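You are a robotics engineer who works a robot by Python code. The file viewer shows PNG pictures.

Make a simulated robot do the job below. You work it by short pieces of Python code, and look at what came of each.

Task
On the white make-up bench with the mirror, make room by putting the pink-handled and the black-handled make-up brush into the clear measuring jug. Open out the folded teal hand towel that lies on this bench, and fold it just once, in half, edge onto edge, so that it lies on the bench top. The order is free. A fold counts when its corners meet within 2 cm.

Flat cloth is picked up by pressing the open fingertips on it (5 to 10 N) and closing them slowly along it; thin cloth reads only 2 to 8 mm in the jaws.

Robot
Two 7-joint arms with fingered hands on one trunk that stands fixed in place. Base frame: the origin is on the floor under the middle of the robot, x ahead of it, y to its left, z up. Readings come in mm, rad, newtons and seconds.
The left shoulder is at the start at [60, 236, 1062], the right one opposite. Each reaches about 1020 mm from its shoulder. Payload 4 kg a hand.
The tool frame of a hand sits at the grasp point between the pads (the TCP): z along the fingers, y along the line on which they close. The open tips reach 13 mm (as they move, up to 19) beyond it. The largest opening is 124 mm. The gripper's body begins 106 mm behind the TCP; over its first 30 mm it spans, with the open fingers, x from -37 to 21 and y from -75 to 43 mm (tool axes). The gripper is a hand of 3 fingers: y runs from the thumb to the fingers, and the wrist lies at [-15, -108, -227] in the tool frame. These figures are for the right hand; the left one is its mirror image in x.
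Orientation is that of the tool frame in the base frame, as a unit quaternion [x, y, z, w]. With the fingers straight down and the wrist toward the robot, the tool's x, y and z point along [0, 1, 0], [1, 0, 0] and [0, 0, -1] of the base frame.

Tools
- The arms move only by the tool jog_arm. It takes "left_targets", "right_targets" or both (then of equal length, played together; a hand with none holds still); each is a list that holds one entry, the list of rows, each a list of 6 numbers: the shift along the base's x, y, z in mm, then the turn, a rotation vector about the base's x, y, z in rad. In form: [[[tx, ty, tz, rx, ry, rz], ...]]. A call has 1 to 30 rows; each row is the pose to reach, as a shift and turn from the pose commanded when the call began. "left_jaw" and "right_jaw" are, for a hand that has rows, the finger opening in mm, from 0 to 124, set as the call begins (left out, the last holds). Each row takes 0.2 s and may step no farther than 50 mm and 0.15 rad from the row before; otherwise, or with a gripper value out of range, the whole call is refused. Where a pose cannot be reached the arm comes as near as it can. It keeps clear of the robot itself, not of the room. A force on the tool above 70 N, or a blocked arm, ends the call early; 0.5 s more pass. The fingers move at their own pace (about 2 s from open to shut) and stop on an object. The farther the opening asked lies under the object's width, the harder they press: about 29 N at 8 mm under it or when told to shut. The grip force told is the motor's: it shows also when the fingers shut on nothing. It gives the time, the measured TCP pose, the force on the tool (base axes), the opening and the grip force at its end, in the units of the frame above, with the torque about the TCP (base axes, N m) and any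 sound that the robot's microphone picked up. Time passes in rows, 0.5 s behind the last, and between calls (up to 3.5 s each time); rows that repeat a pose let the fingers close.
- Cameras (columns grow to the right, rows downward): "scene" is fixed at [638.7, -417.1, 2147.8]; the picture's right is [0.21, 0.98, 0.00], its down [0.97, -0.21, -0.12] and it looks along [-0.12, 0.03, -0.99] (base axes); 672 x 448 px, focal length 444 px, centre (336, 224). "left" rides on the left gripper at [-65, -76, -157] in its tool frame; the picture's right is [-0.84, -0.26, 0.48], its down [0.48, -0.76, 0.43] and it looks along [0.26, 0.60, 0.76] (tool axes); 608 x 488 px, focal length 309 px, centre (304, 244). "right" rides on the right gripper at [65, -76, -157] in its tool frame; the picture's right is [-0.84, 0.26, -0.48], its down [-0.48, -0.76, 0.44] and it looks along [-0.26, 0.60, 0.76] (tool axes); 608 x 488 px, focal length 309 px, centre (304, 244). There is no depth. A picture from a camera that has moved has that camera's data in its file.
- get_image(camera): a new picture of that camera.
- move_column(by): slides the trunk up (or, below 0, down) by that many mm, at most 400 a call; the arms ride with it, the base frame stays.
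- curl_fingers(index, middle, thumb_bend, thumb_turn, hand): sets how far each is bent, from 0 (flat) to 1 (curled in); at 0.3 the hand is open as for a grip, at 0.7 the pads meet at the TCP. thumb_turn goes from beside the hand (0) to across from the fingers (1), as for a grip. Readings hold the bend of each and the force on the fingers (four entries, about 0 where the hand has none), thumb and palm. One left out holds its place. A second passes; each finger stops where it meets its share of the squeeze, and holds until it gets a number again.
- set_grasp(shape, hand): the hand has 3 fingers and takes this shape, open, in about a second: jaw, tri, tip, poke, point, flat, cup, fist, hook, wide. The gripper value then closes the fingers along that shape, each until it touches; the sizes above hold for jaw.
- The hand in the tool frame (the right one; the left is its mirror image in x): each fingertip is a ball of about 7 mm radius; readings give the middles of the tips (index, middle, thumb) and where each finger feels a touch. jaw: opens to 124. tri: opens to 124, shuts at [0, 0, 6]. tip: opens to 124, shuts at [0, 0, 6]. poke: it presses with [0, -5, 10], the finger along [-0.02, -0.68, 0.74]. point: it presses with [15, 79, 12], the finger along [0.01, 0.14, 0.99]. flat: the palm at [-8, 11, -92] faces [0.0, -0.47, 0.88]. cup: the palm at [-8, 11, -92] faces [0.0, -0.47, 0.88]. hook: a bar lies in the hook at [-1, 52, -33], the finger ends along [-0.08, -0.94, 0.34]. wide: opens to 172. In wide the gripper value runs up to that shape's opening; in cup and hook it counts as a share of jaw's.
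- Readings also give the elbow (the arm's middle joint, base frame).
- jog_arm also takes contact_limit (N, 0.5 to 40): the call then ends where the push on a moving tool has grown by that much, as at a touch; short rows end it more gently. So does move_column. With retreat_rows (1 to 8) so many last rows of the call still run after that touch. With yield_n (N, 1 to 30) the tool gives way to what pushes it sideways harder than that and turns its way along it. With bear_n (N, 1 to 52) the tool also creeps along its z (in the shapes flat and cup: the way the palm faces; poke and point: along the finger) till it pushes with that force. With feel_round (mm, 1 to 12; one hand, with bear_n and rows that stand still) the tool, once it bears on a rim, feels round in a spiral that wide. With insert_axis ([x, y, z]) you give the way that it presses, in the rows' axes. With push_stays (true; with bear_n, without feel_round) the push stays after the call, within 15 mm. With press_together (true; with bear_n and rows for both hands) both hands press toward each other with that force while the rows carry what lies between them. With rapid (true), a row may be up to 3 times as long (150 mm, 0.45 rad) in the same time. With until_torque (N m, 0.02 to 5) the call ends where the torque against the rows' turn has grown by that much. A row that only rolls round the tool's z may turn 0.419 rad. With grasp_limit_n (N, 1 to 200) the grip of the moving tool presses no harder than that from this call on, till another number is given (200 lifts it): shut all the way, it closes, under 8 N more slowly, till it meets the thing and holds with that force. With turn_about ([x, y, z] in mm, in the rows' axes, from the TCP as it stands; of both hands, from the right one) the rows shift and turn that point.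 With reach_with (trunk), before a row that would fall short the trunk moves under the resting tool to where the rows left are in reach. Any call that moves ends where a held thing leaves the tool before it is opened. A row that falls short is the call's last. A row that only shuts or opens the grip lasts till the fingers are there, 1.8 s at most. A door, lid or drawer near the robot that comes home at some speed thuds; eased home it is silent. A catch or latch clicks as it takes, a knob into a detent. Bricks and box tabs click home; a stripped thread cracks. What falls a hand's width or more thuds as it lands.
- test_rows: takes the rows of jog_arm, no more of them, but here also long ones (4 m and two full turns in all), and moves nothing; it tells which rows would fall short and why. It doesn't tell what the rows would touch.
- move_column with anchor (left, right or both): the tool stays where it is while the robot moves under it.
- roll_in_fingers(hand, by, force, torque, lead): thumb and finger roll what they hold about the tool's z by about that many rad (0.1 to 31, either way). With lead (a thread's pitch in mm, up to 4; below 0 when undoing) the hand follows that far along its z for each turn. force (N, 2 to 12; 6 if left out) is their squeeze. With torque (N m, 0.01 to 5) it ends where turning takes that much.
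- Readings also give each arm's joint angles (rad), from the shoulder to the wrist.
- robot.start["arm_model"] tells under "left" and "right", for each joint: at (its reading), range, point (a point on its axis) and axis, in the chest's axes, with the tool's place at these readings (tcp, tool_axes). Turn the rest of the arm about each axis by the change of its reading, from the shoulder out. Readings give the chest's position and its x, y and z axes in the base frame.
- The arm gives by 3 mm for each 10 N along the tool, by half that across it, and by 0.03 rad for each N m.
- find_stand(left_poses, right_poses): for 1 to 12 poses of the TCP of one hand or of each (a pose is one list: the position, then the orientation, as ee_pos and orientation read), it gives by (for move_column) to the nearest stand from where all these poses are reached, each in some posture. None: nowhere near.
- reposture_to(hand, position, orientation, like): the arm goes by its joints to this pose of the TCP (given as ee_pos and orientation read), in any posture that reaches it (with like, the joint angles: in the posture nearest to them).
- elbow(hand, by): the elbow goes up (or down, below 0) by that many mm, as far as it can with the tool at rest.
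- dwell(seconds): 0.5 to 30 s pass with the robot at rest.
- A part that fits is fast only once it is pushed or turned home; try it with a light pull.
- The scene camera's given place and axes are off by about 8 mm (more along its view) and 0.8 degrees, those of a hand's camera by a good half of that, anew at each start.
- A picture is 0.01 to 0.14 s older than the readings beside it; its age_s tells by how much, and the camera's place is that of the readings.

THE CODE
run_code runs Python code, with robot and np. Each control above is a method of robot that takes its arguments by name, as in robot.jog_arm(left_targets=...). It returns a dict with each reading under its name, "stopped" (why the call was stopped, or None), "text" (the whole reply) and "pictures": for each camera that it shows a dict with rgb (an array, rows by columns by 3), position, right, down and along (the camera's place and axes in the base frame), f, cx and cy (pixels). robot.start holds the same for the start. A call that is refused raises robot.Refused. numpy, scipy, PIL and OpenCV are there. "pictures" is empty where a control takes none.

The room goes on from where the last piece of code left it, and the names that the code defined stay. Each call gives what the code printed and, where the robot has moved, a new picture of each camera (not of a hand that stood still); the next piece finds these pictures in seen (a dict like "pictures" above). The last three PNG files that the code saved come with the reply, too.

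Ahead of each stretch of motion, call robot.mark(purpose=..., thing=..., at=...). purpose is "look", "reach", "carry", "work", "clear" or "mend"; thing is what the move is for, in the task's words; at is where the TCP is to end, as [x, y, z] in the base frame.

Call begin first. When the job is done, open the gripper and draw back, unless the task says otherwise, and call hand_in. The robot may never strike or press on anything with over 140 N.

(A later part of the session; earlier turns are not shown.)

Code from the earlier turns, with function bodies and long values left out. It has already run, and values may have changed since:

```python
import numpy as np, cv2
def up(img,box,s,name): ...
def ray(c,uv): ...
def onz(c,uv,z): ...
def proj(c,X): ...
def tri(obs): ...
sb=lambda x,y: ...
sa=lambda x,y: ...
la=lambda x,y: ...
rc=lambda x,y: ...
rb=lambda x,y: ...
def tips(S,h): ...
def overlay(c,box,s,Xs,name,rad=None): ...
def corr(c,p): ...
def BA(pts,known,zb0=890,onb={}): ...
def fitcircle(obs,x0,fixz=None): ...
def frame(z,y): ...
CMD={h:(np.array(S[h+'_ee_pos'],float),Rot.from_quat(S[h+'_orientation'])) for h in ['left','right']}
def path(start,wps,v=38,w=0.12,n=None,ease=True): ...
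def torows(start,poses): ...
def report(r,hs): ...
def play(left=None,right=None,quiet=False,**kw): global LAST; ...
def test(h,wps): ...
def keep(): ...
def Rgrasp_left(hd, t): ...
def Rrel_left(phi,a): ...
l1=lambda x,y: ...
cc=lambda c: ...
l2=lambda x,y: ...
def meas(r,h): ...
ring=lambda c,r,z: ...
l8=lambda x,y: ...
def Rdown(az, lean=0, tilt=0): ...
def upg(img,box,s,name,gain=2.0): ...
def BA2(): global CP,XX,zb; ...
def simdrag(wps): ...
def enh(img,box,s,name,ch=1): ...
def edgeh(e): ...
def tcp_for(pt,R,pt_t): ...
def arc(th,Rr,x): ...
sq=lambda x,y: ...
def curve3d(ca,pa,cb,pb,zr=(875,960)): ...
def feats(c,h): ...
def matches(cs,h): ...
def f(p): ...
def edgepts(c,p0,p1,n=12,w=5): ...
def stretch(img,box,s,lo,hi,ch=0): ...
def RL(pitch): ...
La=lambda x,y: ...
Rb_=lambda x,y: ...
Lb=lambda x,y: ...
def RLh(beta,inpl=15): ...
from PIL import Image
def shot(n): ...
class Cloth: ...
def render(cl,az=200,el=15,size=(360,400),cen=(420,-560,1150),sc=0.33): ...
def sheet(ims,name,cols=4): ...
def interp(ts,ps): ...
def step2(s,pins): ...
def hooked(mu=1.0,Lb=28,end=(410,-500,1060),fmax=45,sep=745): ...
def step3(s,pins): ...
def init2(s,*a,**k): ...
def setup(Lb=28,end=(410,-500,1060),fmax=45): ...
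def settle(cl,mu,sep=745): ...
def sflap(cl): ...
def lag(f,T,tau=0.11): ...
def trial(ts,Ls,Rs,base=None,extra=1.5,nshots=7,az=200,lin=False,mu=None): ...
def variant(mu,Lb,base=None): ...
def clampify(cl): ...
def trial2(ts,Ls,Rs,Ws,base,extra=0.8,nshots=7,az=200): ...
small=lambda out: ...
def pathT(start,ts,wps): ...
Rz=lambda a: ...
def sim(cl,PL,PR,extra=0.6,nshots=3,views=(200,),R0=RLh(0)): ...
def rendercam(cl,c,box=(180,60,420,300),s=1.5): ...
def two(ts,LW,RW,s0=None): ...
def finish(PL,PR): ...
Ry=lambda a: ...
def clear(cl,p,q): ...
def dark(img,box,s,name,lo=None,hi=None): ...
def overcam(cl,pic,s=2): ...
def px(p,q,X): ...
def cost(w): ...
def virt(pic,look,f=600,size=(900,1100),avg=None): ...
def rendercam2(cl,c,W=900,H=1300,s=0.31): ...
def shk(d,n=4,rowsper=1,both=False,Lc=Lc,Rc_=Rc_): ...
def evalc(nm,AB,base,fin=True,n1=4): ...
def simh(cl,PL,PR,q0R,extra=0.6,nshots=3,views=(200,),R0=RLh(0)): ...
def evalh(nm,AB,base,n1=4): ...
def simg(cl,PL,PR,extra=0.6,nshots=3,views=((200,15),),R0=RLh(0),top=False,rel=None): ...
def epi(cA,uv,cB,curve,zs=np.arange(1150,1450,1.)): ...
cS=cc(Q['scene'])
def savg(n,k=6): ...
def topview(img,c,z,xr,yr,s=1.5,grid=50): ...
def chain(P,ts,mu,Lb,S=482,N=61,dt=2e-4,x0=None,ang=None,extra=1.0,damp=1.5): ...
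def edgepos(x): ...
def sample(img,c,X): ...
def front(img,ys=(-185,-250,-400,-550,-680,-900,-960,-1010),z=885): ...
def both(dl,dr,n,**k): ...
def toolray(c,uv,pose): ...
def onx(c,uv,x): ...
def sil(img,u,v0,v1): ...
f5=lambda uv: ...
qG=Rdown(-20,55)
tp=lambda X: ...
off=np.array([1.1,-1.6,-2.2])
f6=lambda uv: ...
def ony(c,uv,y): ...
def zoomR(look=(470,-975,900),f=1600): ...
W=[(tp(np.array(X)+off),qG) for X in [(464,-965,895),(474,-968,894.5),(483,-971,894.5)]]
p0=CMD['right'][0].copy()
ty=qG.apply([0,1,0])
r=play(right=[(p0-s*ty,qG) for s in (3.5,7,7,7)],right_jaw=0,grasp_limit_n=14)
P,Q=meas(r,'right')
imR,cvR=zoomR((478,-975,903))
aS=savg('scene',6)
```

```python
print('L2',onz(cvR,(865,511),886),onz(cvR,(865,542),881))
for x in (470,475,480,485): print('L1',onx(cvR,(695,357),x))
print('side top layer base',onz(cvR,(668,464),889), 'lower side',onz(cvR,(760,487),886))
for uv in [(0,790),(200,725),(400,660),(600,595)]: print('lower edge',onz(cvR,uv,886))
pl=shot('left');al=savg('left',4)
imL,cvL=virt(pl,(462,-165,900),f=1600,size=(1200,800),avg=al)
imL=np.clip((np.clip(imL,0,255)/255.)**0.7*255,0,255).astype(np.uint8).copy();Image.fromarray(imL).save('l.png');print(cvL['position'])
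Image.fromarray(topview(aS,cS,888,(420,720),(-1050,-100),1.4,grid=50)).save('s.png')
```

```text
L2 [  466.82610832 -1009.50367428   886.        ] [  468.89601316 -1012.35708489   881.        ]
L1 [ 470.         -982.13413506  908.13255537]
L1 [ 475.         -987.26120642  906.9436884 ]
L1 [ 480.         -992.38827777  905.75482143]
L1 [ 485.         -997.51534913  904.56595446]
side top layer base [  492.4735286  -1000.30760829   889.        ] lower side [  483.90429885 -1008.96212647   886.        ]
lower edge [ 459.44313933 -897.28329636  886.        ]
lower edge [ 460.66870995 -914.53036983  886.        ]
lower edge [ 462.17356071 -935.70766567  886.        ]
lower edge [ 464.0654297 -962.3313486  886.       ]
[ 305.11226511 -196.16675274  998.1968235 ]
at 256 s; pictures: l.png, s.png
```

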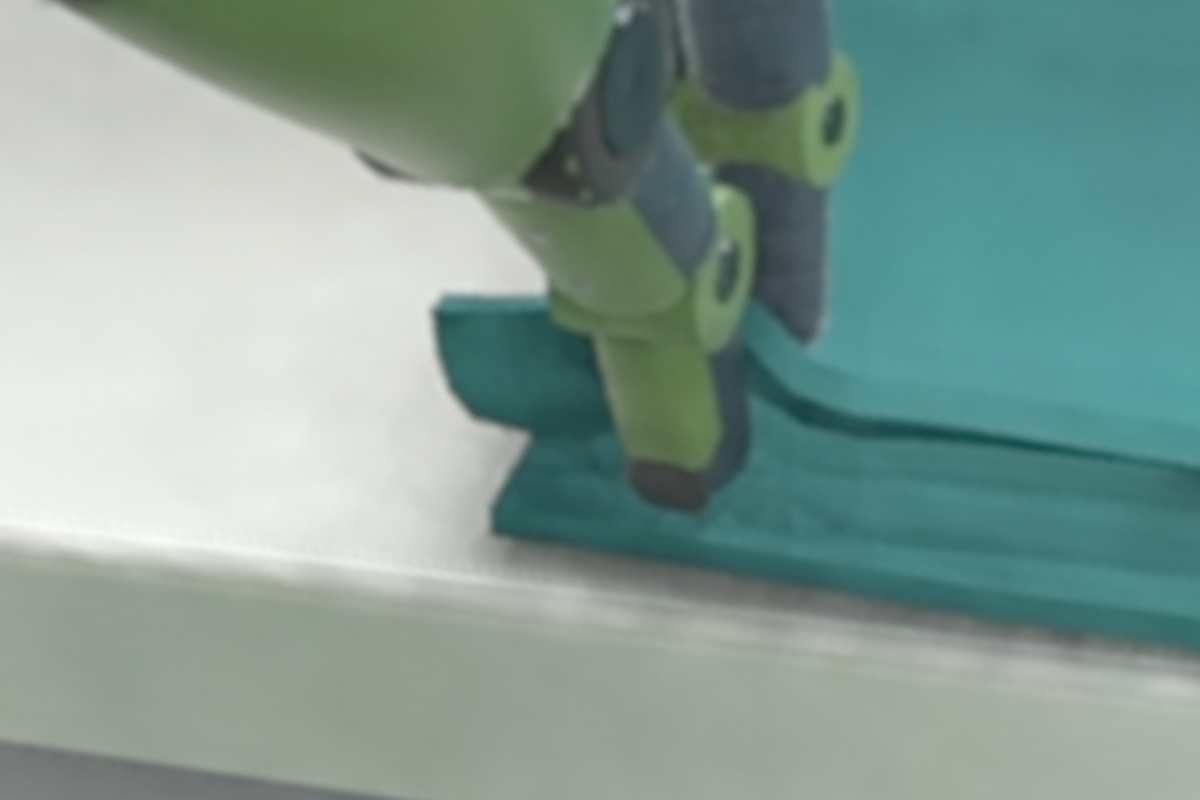

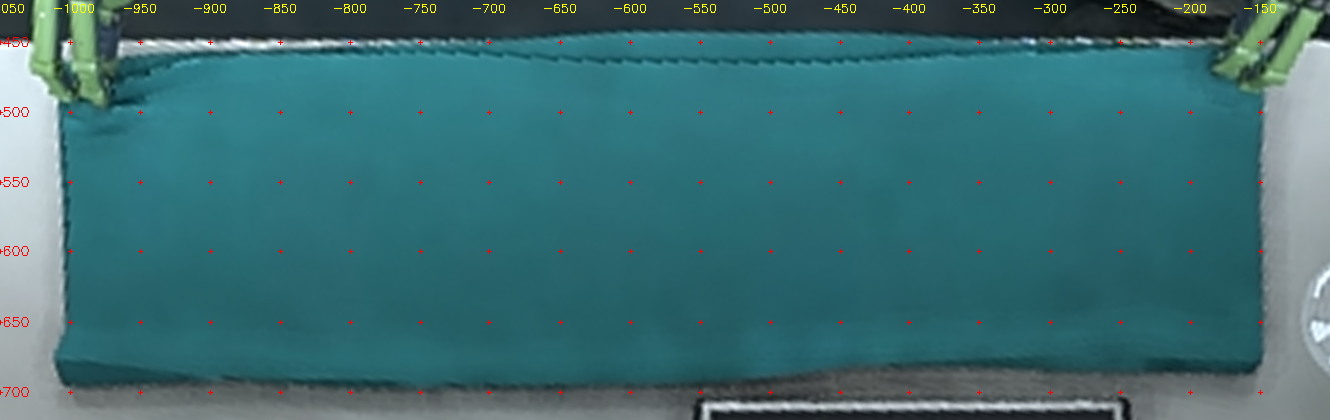

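```python
print('L3',onz(cvL,(493,515),886),[onx(cvL,(437,310),x).round(1) for x in (455,460,465)])
l0=CMD['left'][0].copy();r0=CMD['right'][0].copy();ql=CMD['left'][1]
LW=[(l0+[0,-1,6],ql),(l0+[1,-6,8],ql),(l0+[1,-6,3],ql)]
RW=[(r0+[-1,-2,9],qG),(r0+[-6,-15,11],qG),(r0+[-7,-15,5],qG)]
L_,R_=two([0.6,1.6,2.2],LW,RW)
robot.mark(purpose='mend',thing='teal hand towel',at=list(np.round(RW[-1][0],1)))
r=play(left=L_,right=R_)
P,Q=meas(r,'right');print([ (P+Q.apply(t)).round(1) for t in r['right_fingertips']])
def zoomL(look=(462,-165,900),f=1600):
    pl=shot('left');al=savg('left',4)
    im,cv_=virt(pl,look,f=f,size=(1200,800),avg=al)
    return np.clip((np.clip(im,0,255)/255.)**0.7*255,0,255).astype(np.uint8).copy(),cv_
imR,cvR=zoomR((474,-985,900));Image.fromarray(imR).save('r.png')
imL,cvL=zoomL();Image.fromarray(imL).save('l.png')
aS=savg('scene',6);Image.fromarray(topview(aS,cS,888,(420,720),(-1050,-100),1.4,grid=50)).save('s.png')
```

```text
L3 [ 455.9982509  -153.10315681  886.        ] [array([ 455. , -148. ,  913.9]), array([ 460. , -146.4,  911.1]), array([ 465. , -144.7,  908.3])]
stopped: None t 258.9
left pos [469.1, -180.9, 913.5] F [-0.7, -0.8, -1.0] w 0.0 gf 13.4 ff [0.0, 0.0, 0.0, 0.1, 0.1, 0.1]
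   tips [[-8.2, 3.9, 5.6], [8.8, 4.6, 6.5], [1.8, -11.0, 8.1]] q [-0.623, 1.21, 0.309, 2.211, -2.473, 1.642, 2.927] elb [365.2, 47.8, 1341.0]
right pos [478.0, -987.8, 913.8] F [-0.5, 1.3, -0.5] w 0.3 gf 14.1 ff [0.0, 0.0, 0.0, 0.0, 0.1, 0.0]
   tips [[8.0, 4.2, 4.8], [-10.1, 2.3, 4.8], [-1.6, -10.8, 7.7]] q [0.967, 1.276, -1.021, 0.873, -0.4, -1.415, 1.005] elb [251.2, -585.8, 1135.7]
[array([ 486.7, -982.4,  914.4]), array([ 479.5, -999.1,  913. ]), array([ 477.5, -989.4,  900.5])]
at 259 s; pictures: scene, right, left, r.png, l.png, s.png
```

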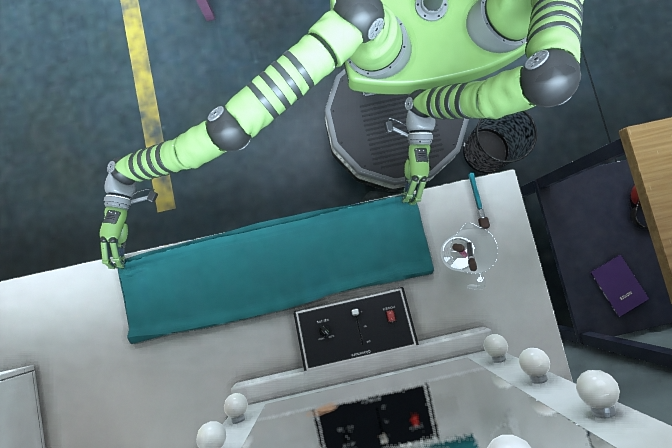

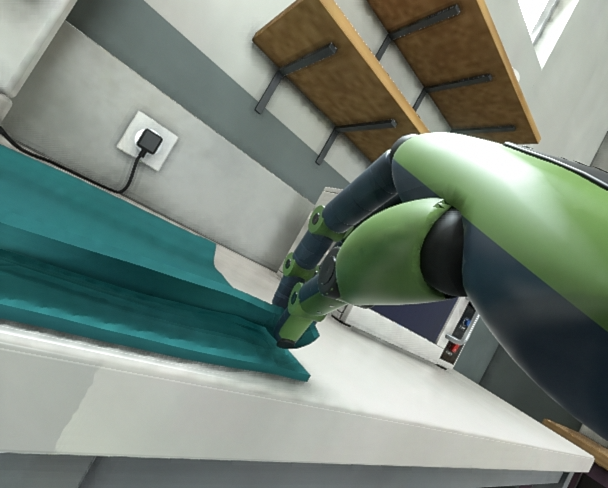

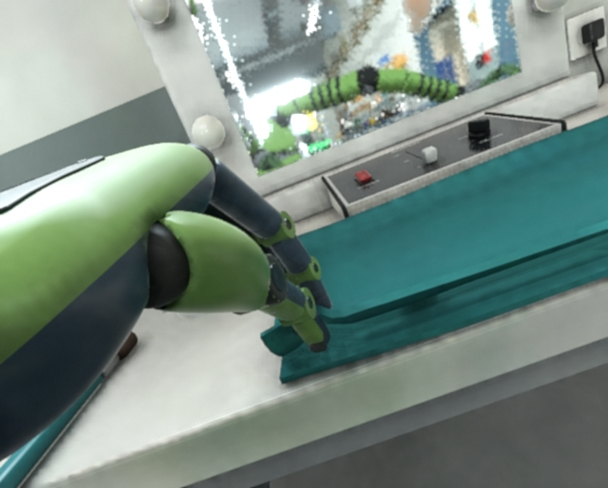

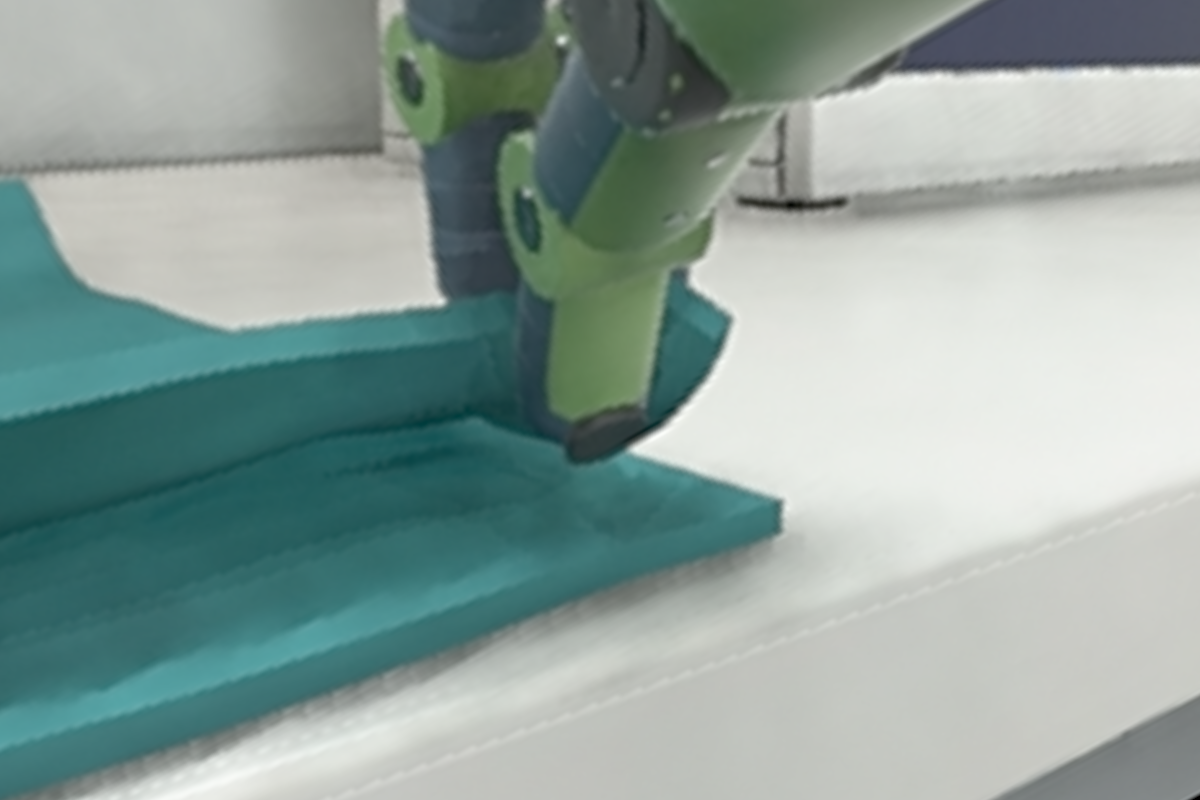

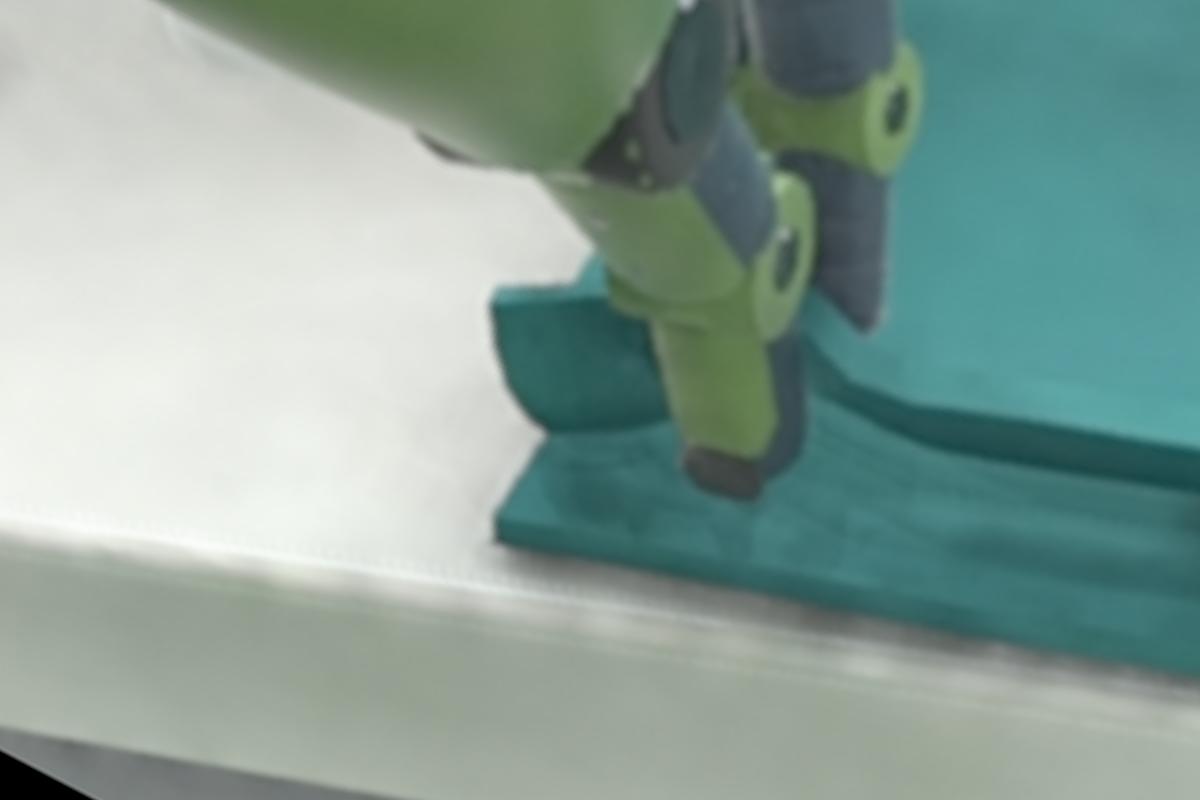

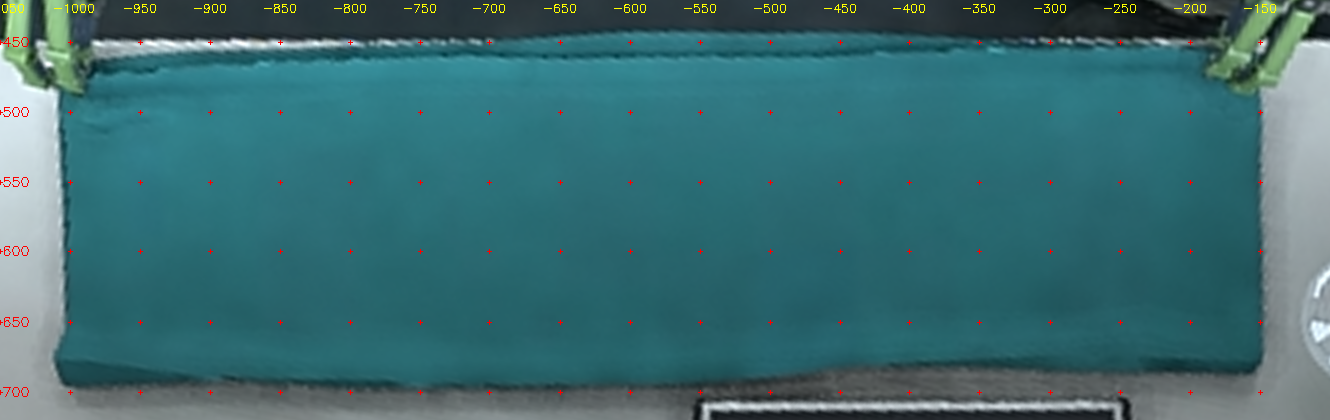

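```python
print('L2',onz(cvR,(781,499),886).round(1))
print('L1',[onx(cvR,(731,318),x).round(1) for x in (470,475,480)])
print('L3',onz(cvL,(497,515),886).round(1),'L4',[onx(cvL,(494,303),x).round(1) for x in (455,460,465)])
print('left touch',onz(cvL,(548,432),887).round(1))
a=topview(aS,cS,890,(430,710),(-1050,-960),3.2,grid=20);b=topview(aS,cS,890,(430,710),(-210,-110),3.2,grid=20)
Image.fromarray(np.hstack([a,b])).save('s.png')
```

```text
L2 [  465.4 -1006.5   886. ]
L1 [array([  470. , -1002. ,   908.1]), array([  475. , -1007. ,   906.8]), array([  480. , -1012.1,   905.6])]
L3 [ 455.2 -153.8  886. ] L4 [array([ 455. , -154.5,  915.5]), array([ 460. , -152.9,  912.6]), array([ 465. , -151.3,  909.8])]
left touch [ 473.  -155.4  887. ]
at 259 s; pictures: s.png
```

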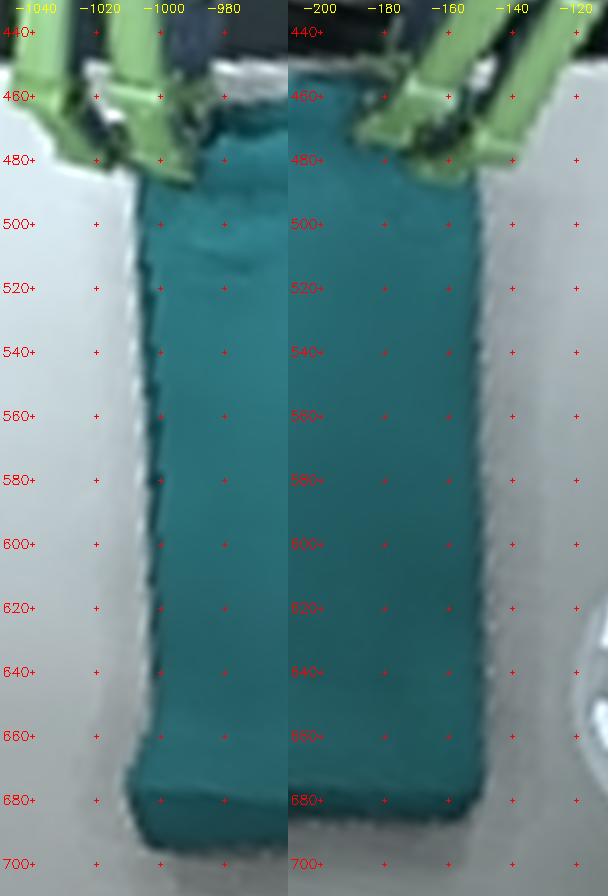

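```python
l0=CMD['left'][0].copy();r0=CMD['right'][0].copy();ql=CMD['left'][1]
LW=[(l0+[0,0,1],ql),(l0+[-20,0,2],RLh(36.5)),(l0+[-42,0,6],RLh(36))]
RW=[(r0+[0,0,2],qG),(r0+[-20,-1,2.5],qG),(r0+[-42,-1,7],qG)]
L_,R_=two([0.6,1.6,2.4],LW,RW)
t=robot.test_rows(left_targets=[torows(CMD['left'],L_)],right_targets=[torows(CMD['right'],R_)]);print(t['text'])
```

```text
every row is in reach
left fingertips at the last pose, as now bent (base frame): [[432.0, -190.0, 919.0], [435.0, -174.0, 914.0], [423.0, -181.0, 905.0]]
right fingertips at the last pose, as now bent (base frame): [[445.0, -983.0, 922.0], [437.0, -999.0, 920.0], [436.0, -989.0, 908.0]]
at 259 s; pictures: scene
```

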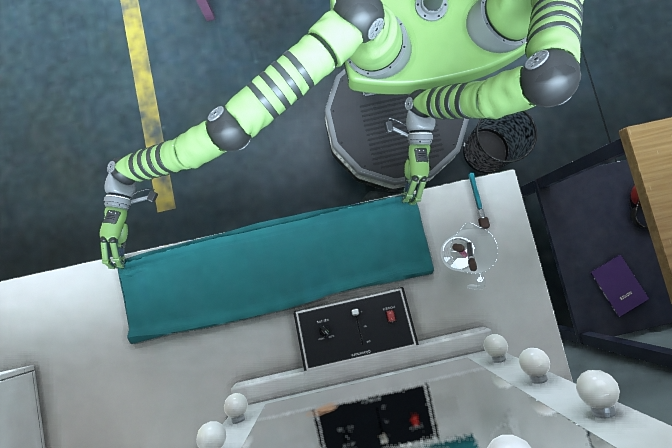

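```python
robot.mark(purpose='clear',thing='teal hand towel',at=list(np.round(RW[-1][0],1)))
r=play(left=L_,right=R_,left_jaw=24,right_jaw=22)
imR,cvR=zoomR((470,-995,890));Image.fromarray(imR).save('r.png')
imL,cvL=zoomL((460,-160,890));Image.fromarray(imL).save('l.png')
aS=savg('scene',6);Image.fromarray(topview(aS,cS,888,(420,720),(-1050,-100),1.4,grid=50)).save('s.png')
```

```text
stopped: None t 262.4
left pos [427.0, -179.6, 917.9] F [-0.3, 0.0, 0.1] w 25.2 gf 0.1 ff [0.1, 0.0, 0.1, 0.0, 0.0, 0.0]
   tips [[-8.2, 20.0, 5.4], [9.1, 20.1, 5.1], [0.3, -19.8, 7.9]] q [-0.656, 1.215, 0.368, 2.276, -2.398, 1.709, 2.957] elb [356.4, 38.8, 1343.5]
right pos [435.6, -989.2, 921.7] F [-0.3, 0.0, 1.0] w 22.0 gf 0.0 ff [0.1, 0.0, 0.0, 0.1, 0.0, 0.0]
   tips [[9.0, 18.4, 4.5], [-9.0, 17.5, 5.5], [-0.4, -19.2, 8.0]] q [0.99, 1.243, -1.026, 0.949, -0.424, -1.501, 1.004] elb [240.7, -591.1, 1146.7]
at 262 s; pictures: scene, right, left, r.png, l.png, s.png
```

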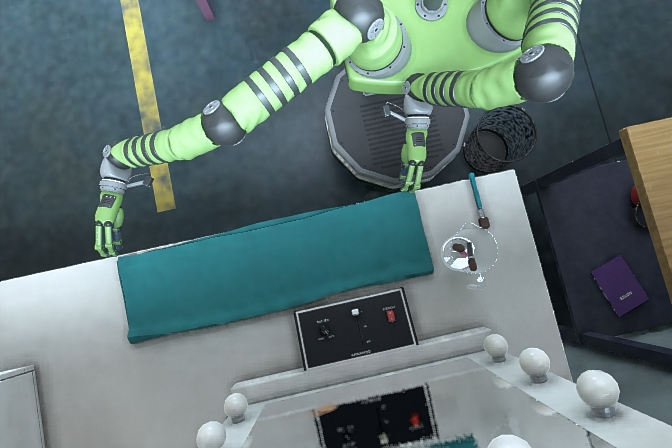

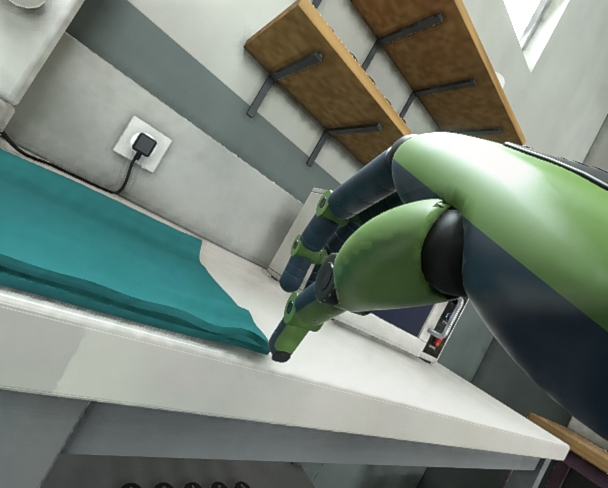

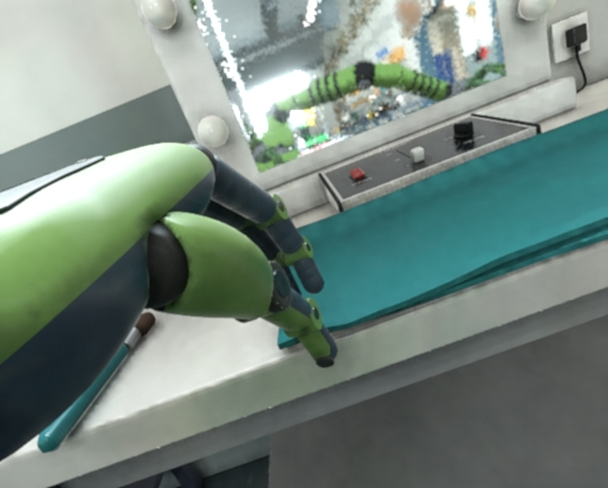

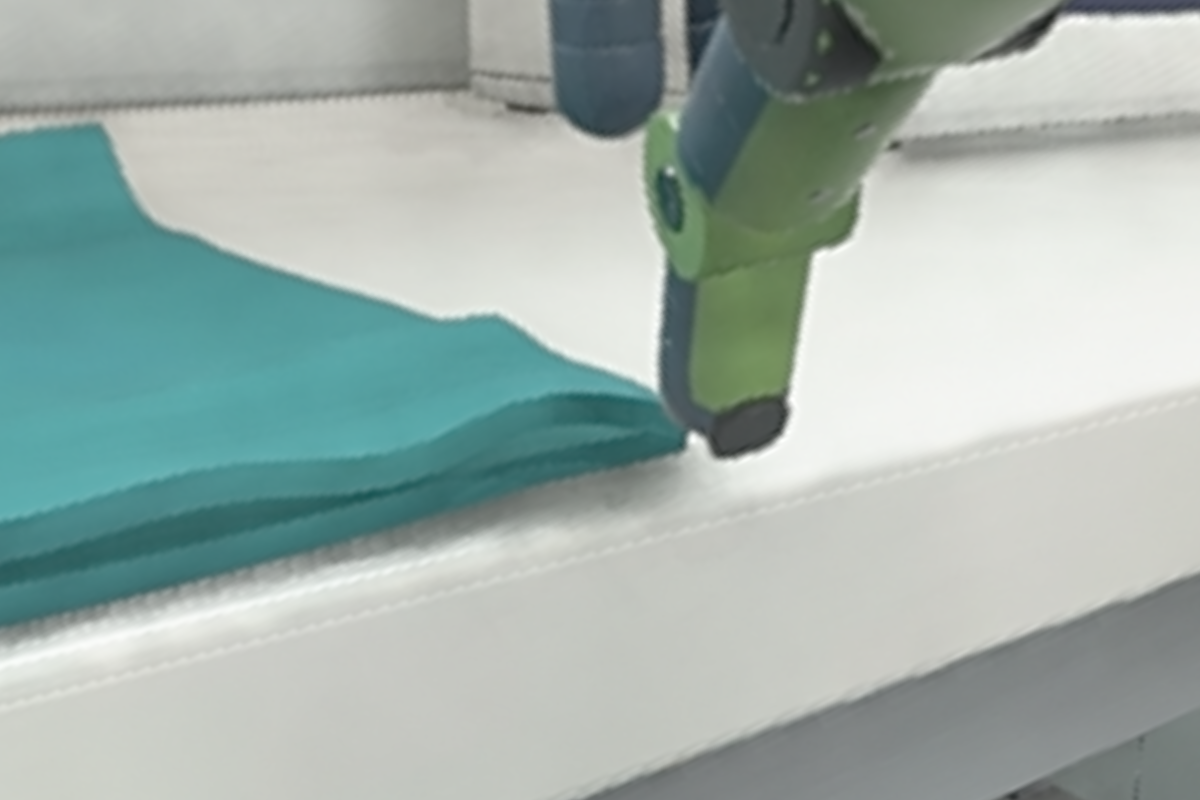

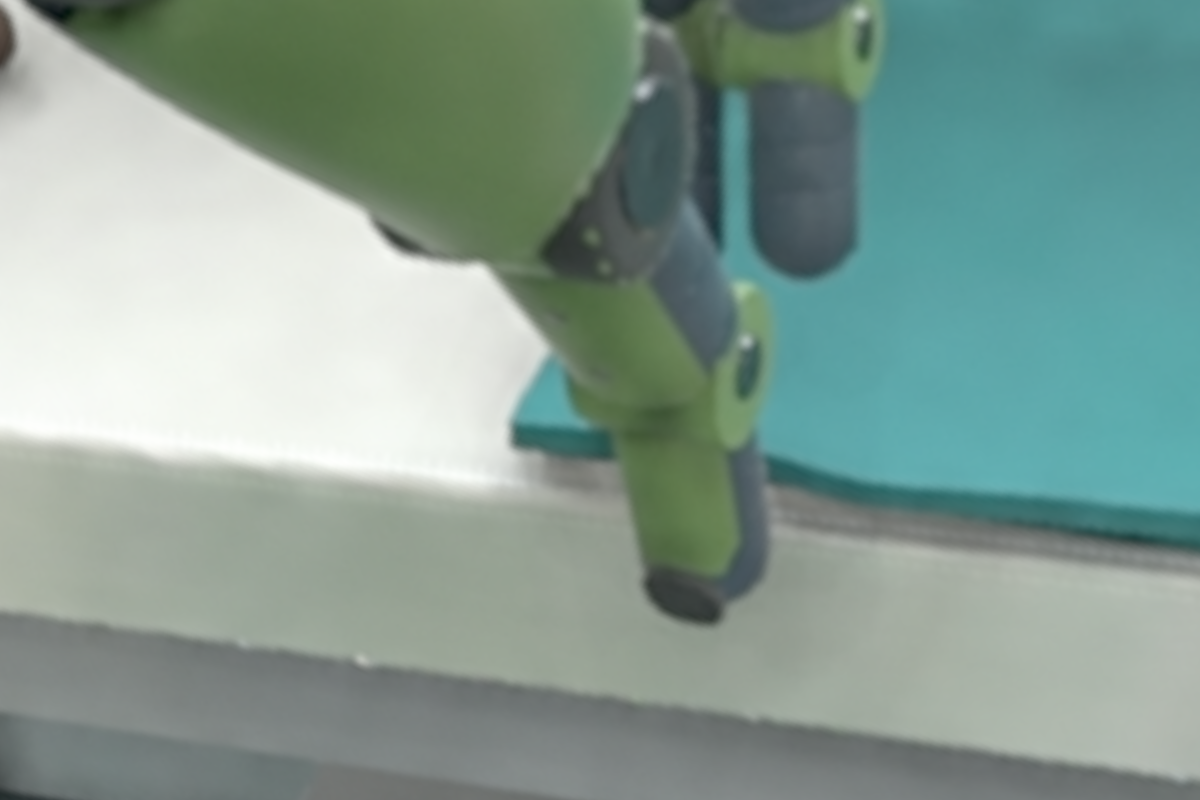

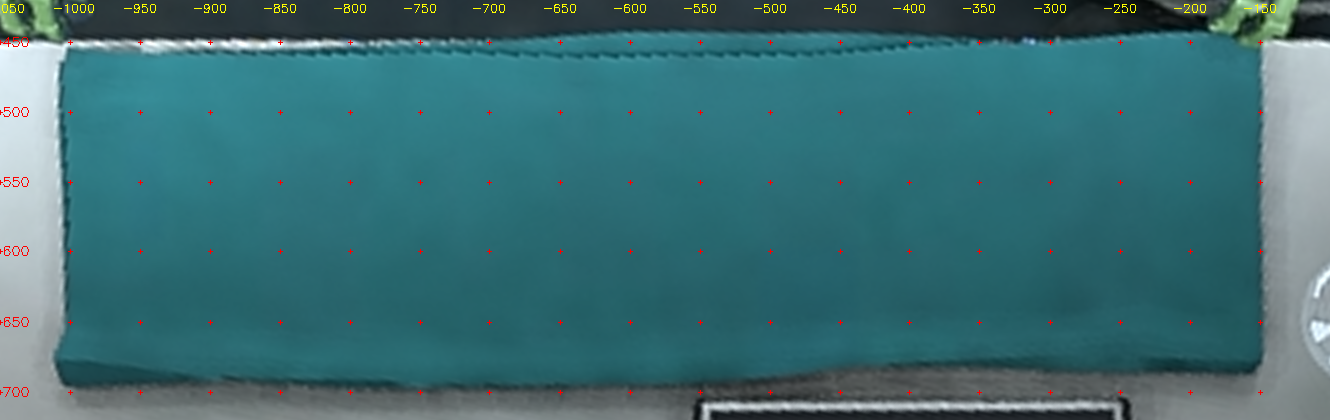

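```python
for z in (889,892,895): print('L4',z,onz(cvL,(513,425),z).round(1),'edge@',onz(cvL,(900,487),z).round(1),onz(cvL,(1150,512),z).round(1))
print('L3 proj',np.round(proj(cvL,np.array([455.5,-153.5,886]))),np.round(proj(cvL,np.array([455.5,-153.5,881]))))
print('L2',onz(cvR,(686,448),881).round(1), 'L2 proj',np.round(proj(cvR,np.array([466,-1008,886]))))
for z in (892,895): print('L1',z,onz(cvR,(660,400),z).round(1))
a=topview(aS,cS,892,(420,520),(-1050,-960),7,grid=10);b=topview(aS,cS,892,(420,520),(-220,-120),7,grid=10)
Image.fromarray(np.hstack([a,b])).save('s.png')
imL,cvL2=zoomL((455,-156,888),f=4000);Image.fromarray(imL).save('l.png')
imR,cvR2=zoomR((466,-1003,888),f=4000);Image.fromarray(imR).save('r.png')
```

```text
L4 889 [ 452.4 -149.   889. ] edge@ [ 448.1 -203.6  889. ] [ 449. -236.  889.]
L4 892 [ 447.8 -150.2  892. ] edge@ [ 443.6 -203.6  892. ] [ 444.5 -235.1  892. ]
L4 895 [ 443.2 -151.5  895. ] edge@ [ 439.1 -203.5  895. ] [ 440.  -234.2  895. ]
L3 proj [550. 435.] [550. 463.]
L2 [  468.  -1008.9   881. ] L2 proj [691. 419.]
L1 892 [ 459.5 -997.3  892. ]
L1 895 [ 450.9 -990.7  895. ]
at 262 s; pictures: s.png, l.png, r.png
```

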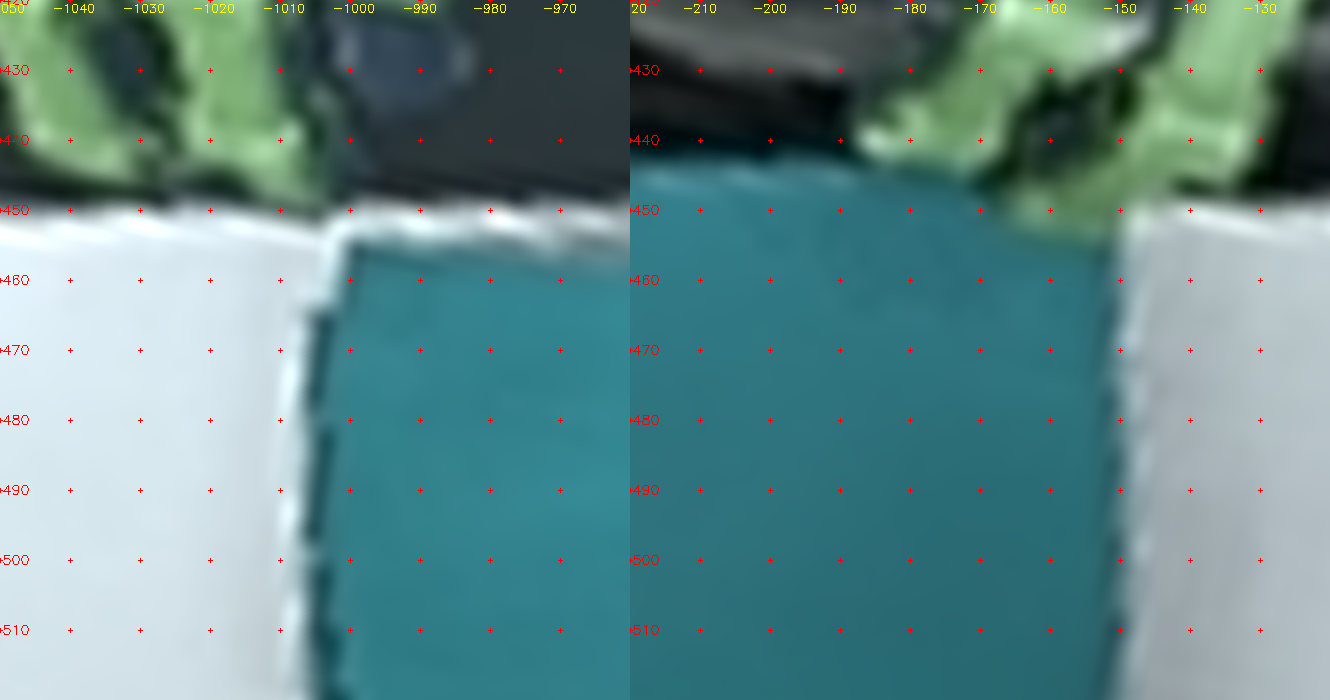

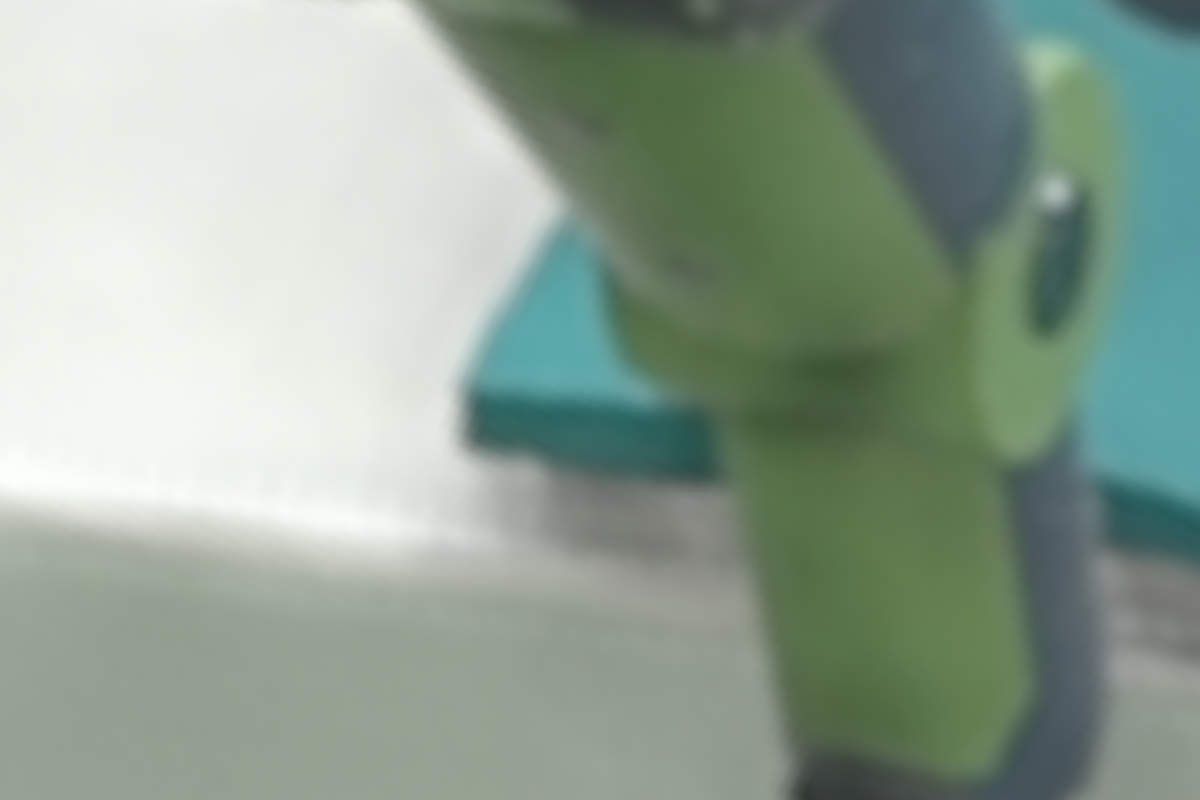

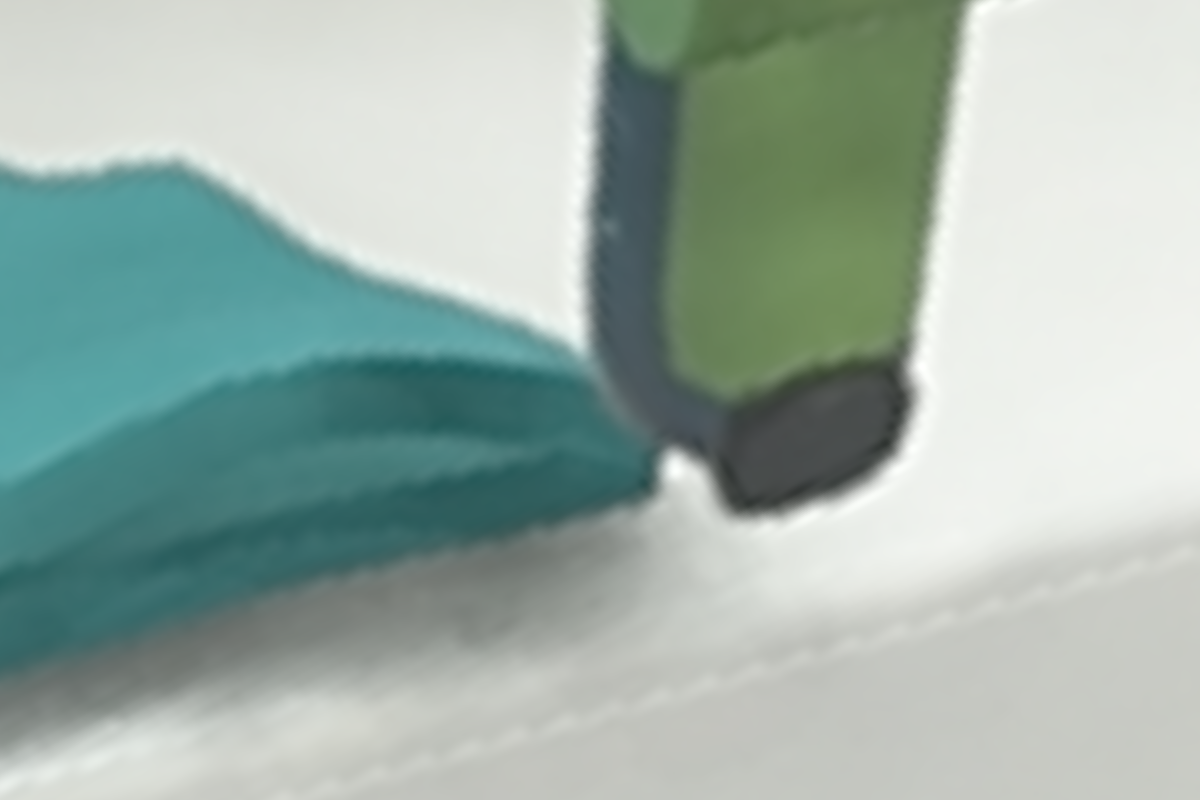

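```python
l0=CMD['left'][0].copy();r0=CMD['right'][0].copy();ql=CMD['left'][1]
LW=[(l0+[-2,8,30],RLh(33)),(l0+[-20,70,100],RLh(22))]
RW=[(r0+[-12,6,28],qG),(r0+[-55,60,100],Rdown(-20,42))]
L_,R_=two([0.7,1.8],LW,RW)
t=robot.test_rows(left_targets=[torows(CMD['left'],L_)],right_targets=[torows(CMD['right'],R_)]);print(t['text'])
```

```text
every row is in reach
left fingertips at the last pose, as now bent (base frame): [[426.0, -120.0, 1023.0], [428.0, -104.0, 1019.0], [391.0, -113.0, 1004.0]]
right fingertips at the last pose, as now bent (base frame): [[399.0, -926.0, 1030.0], [393.0, -942.0, 1030.0], [372.0, -925.0, 1003.0]]
at 262 s; pictures: scene
```

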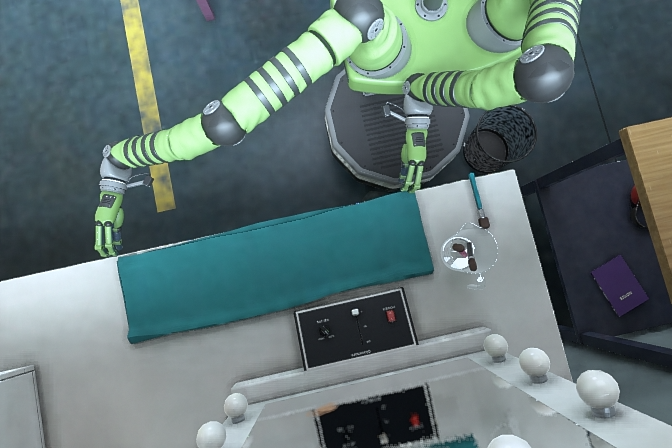

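```python
robot.mark(purpose='clear',thing='teal hand towel',at=list(np.round(RW[-1][0],1)))
r=play(left=L_,right=R_,left_jaw=80,right_jaw=80)
aS=savg('scene',8);Image.fromarray(topview(aS,cS,888,(400,860),(-1060,90),1.15,grid=50)).save('s.png')
a=topview(aS,cS,892,(420,520),(-1050,-960),7,grid=10);b=topview(aS,cS,892,(420,520),(-220,-120),7,grid=10)
Image.fromarray(np.hstack([a,b])).save('c.png')
imR,cvR2=zoomR((466,-1000,888),f=3000);imL,cvL2=zoomL((455,-160,888),f=3000);Image.fromarray(np.hstack([imL[:,250:950],imR[:,250:950]])).save('h.png')
```

```text
stopped: None t 264.8
left pos [406.2, -111.0, 1019.6] F [0.5, 0.4, -0.5] w 82.5 gf 0.1 ff [0.0, 0.0, 0.1, 0.0, 0.0, 0.0]
   tips [[-8.0, 47.4, 4.4], [8.6, 46.6, 4.7], [1.0, -48.7, 4.3]] q [-0.45, 0.756, 0.595, 2.498, -2.166, 1.34, 2.777] elb [316.2, 185.9, 1464.3]
right pos [382.2, -927.1, 1021.0] F [-0.5, 0.2, 0.2] w 79.2 gf 0.0 ff [0.1, 0.0, 0.0, 0.0, 0.0, 0.0]
   tips [[8.3, 47.1, 5.0], [-8.8, 47.0, 5.0], [0.6, -47.2, 5.1]] q [0.726, 0.99, -1.292, 1.422, -0.695, -1.616, 1.087] elb [288.5, -543.4, 1269.9]
at 265 s; pictures: scene, right, left, s.png, c.png, h.png
```

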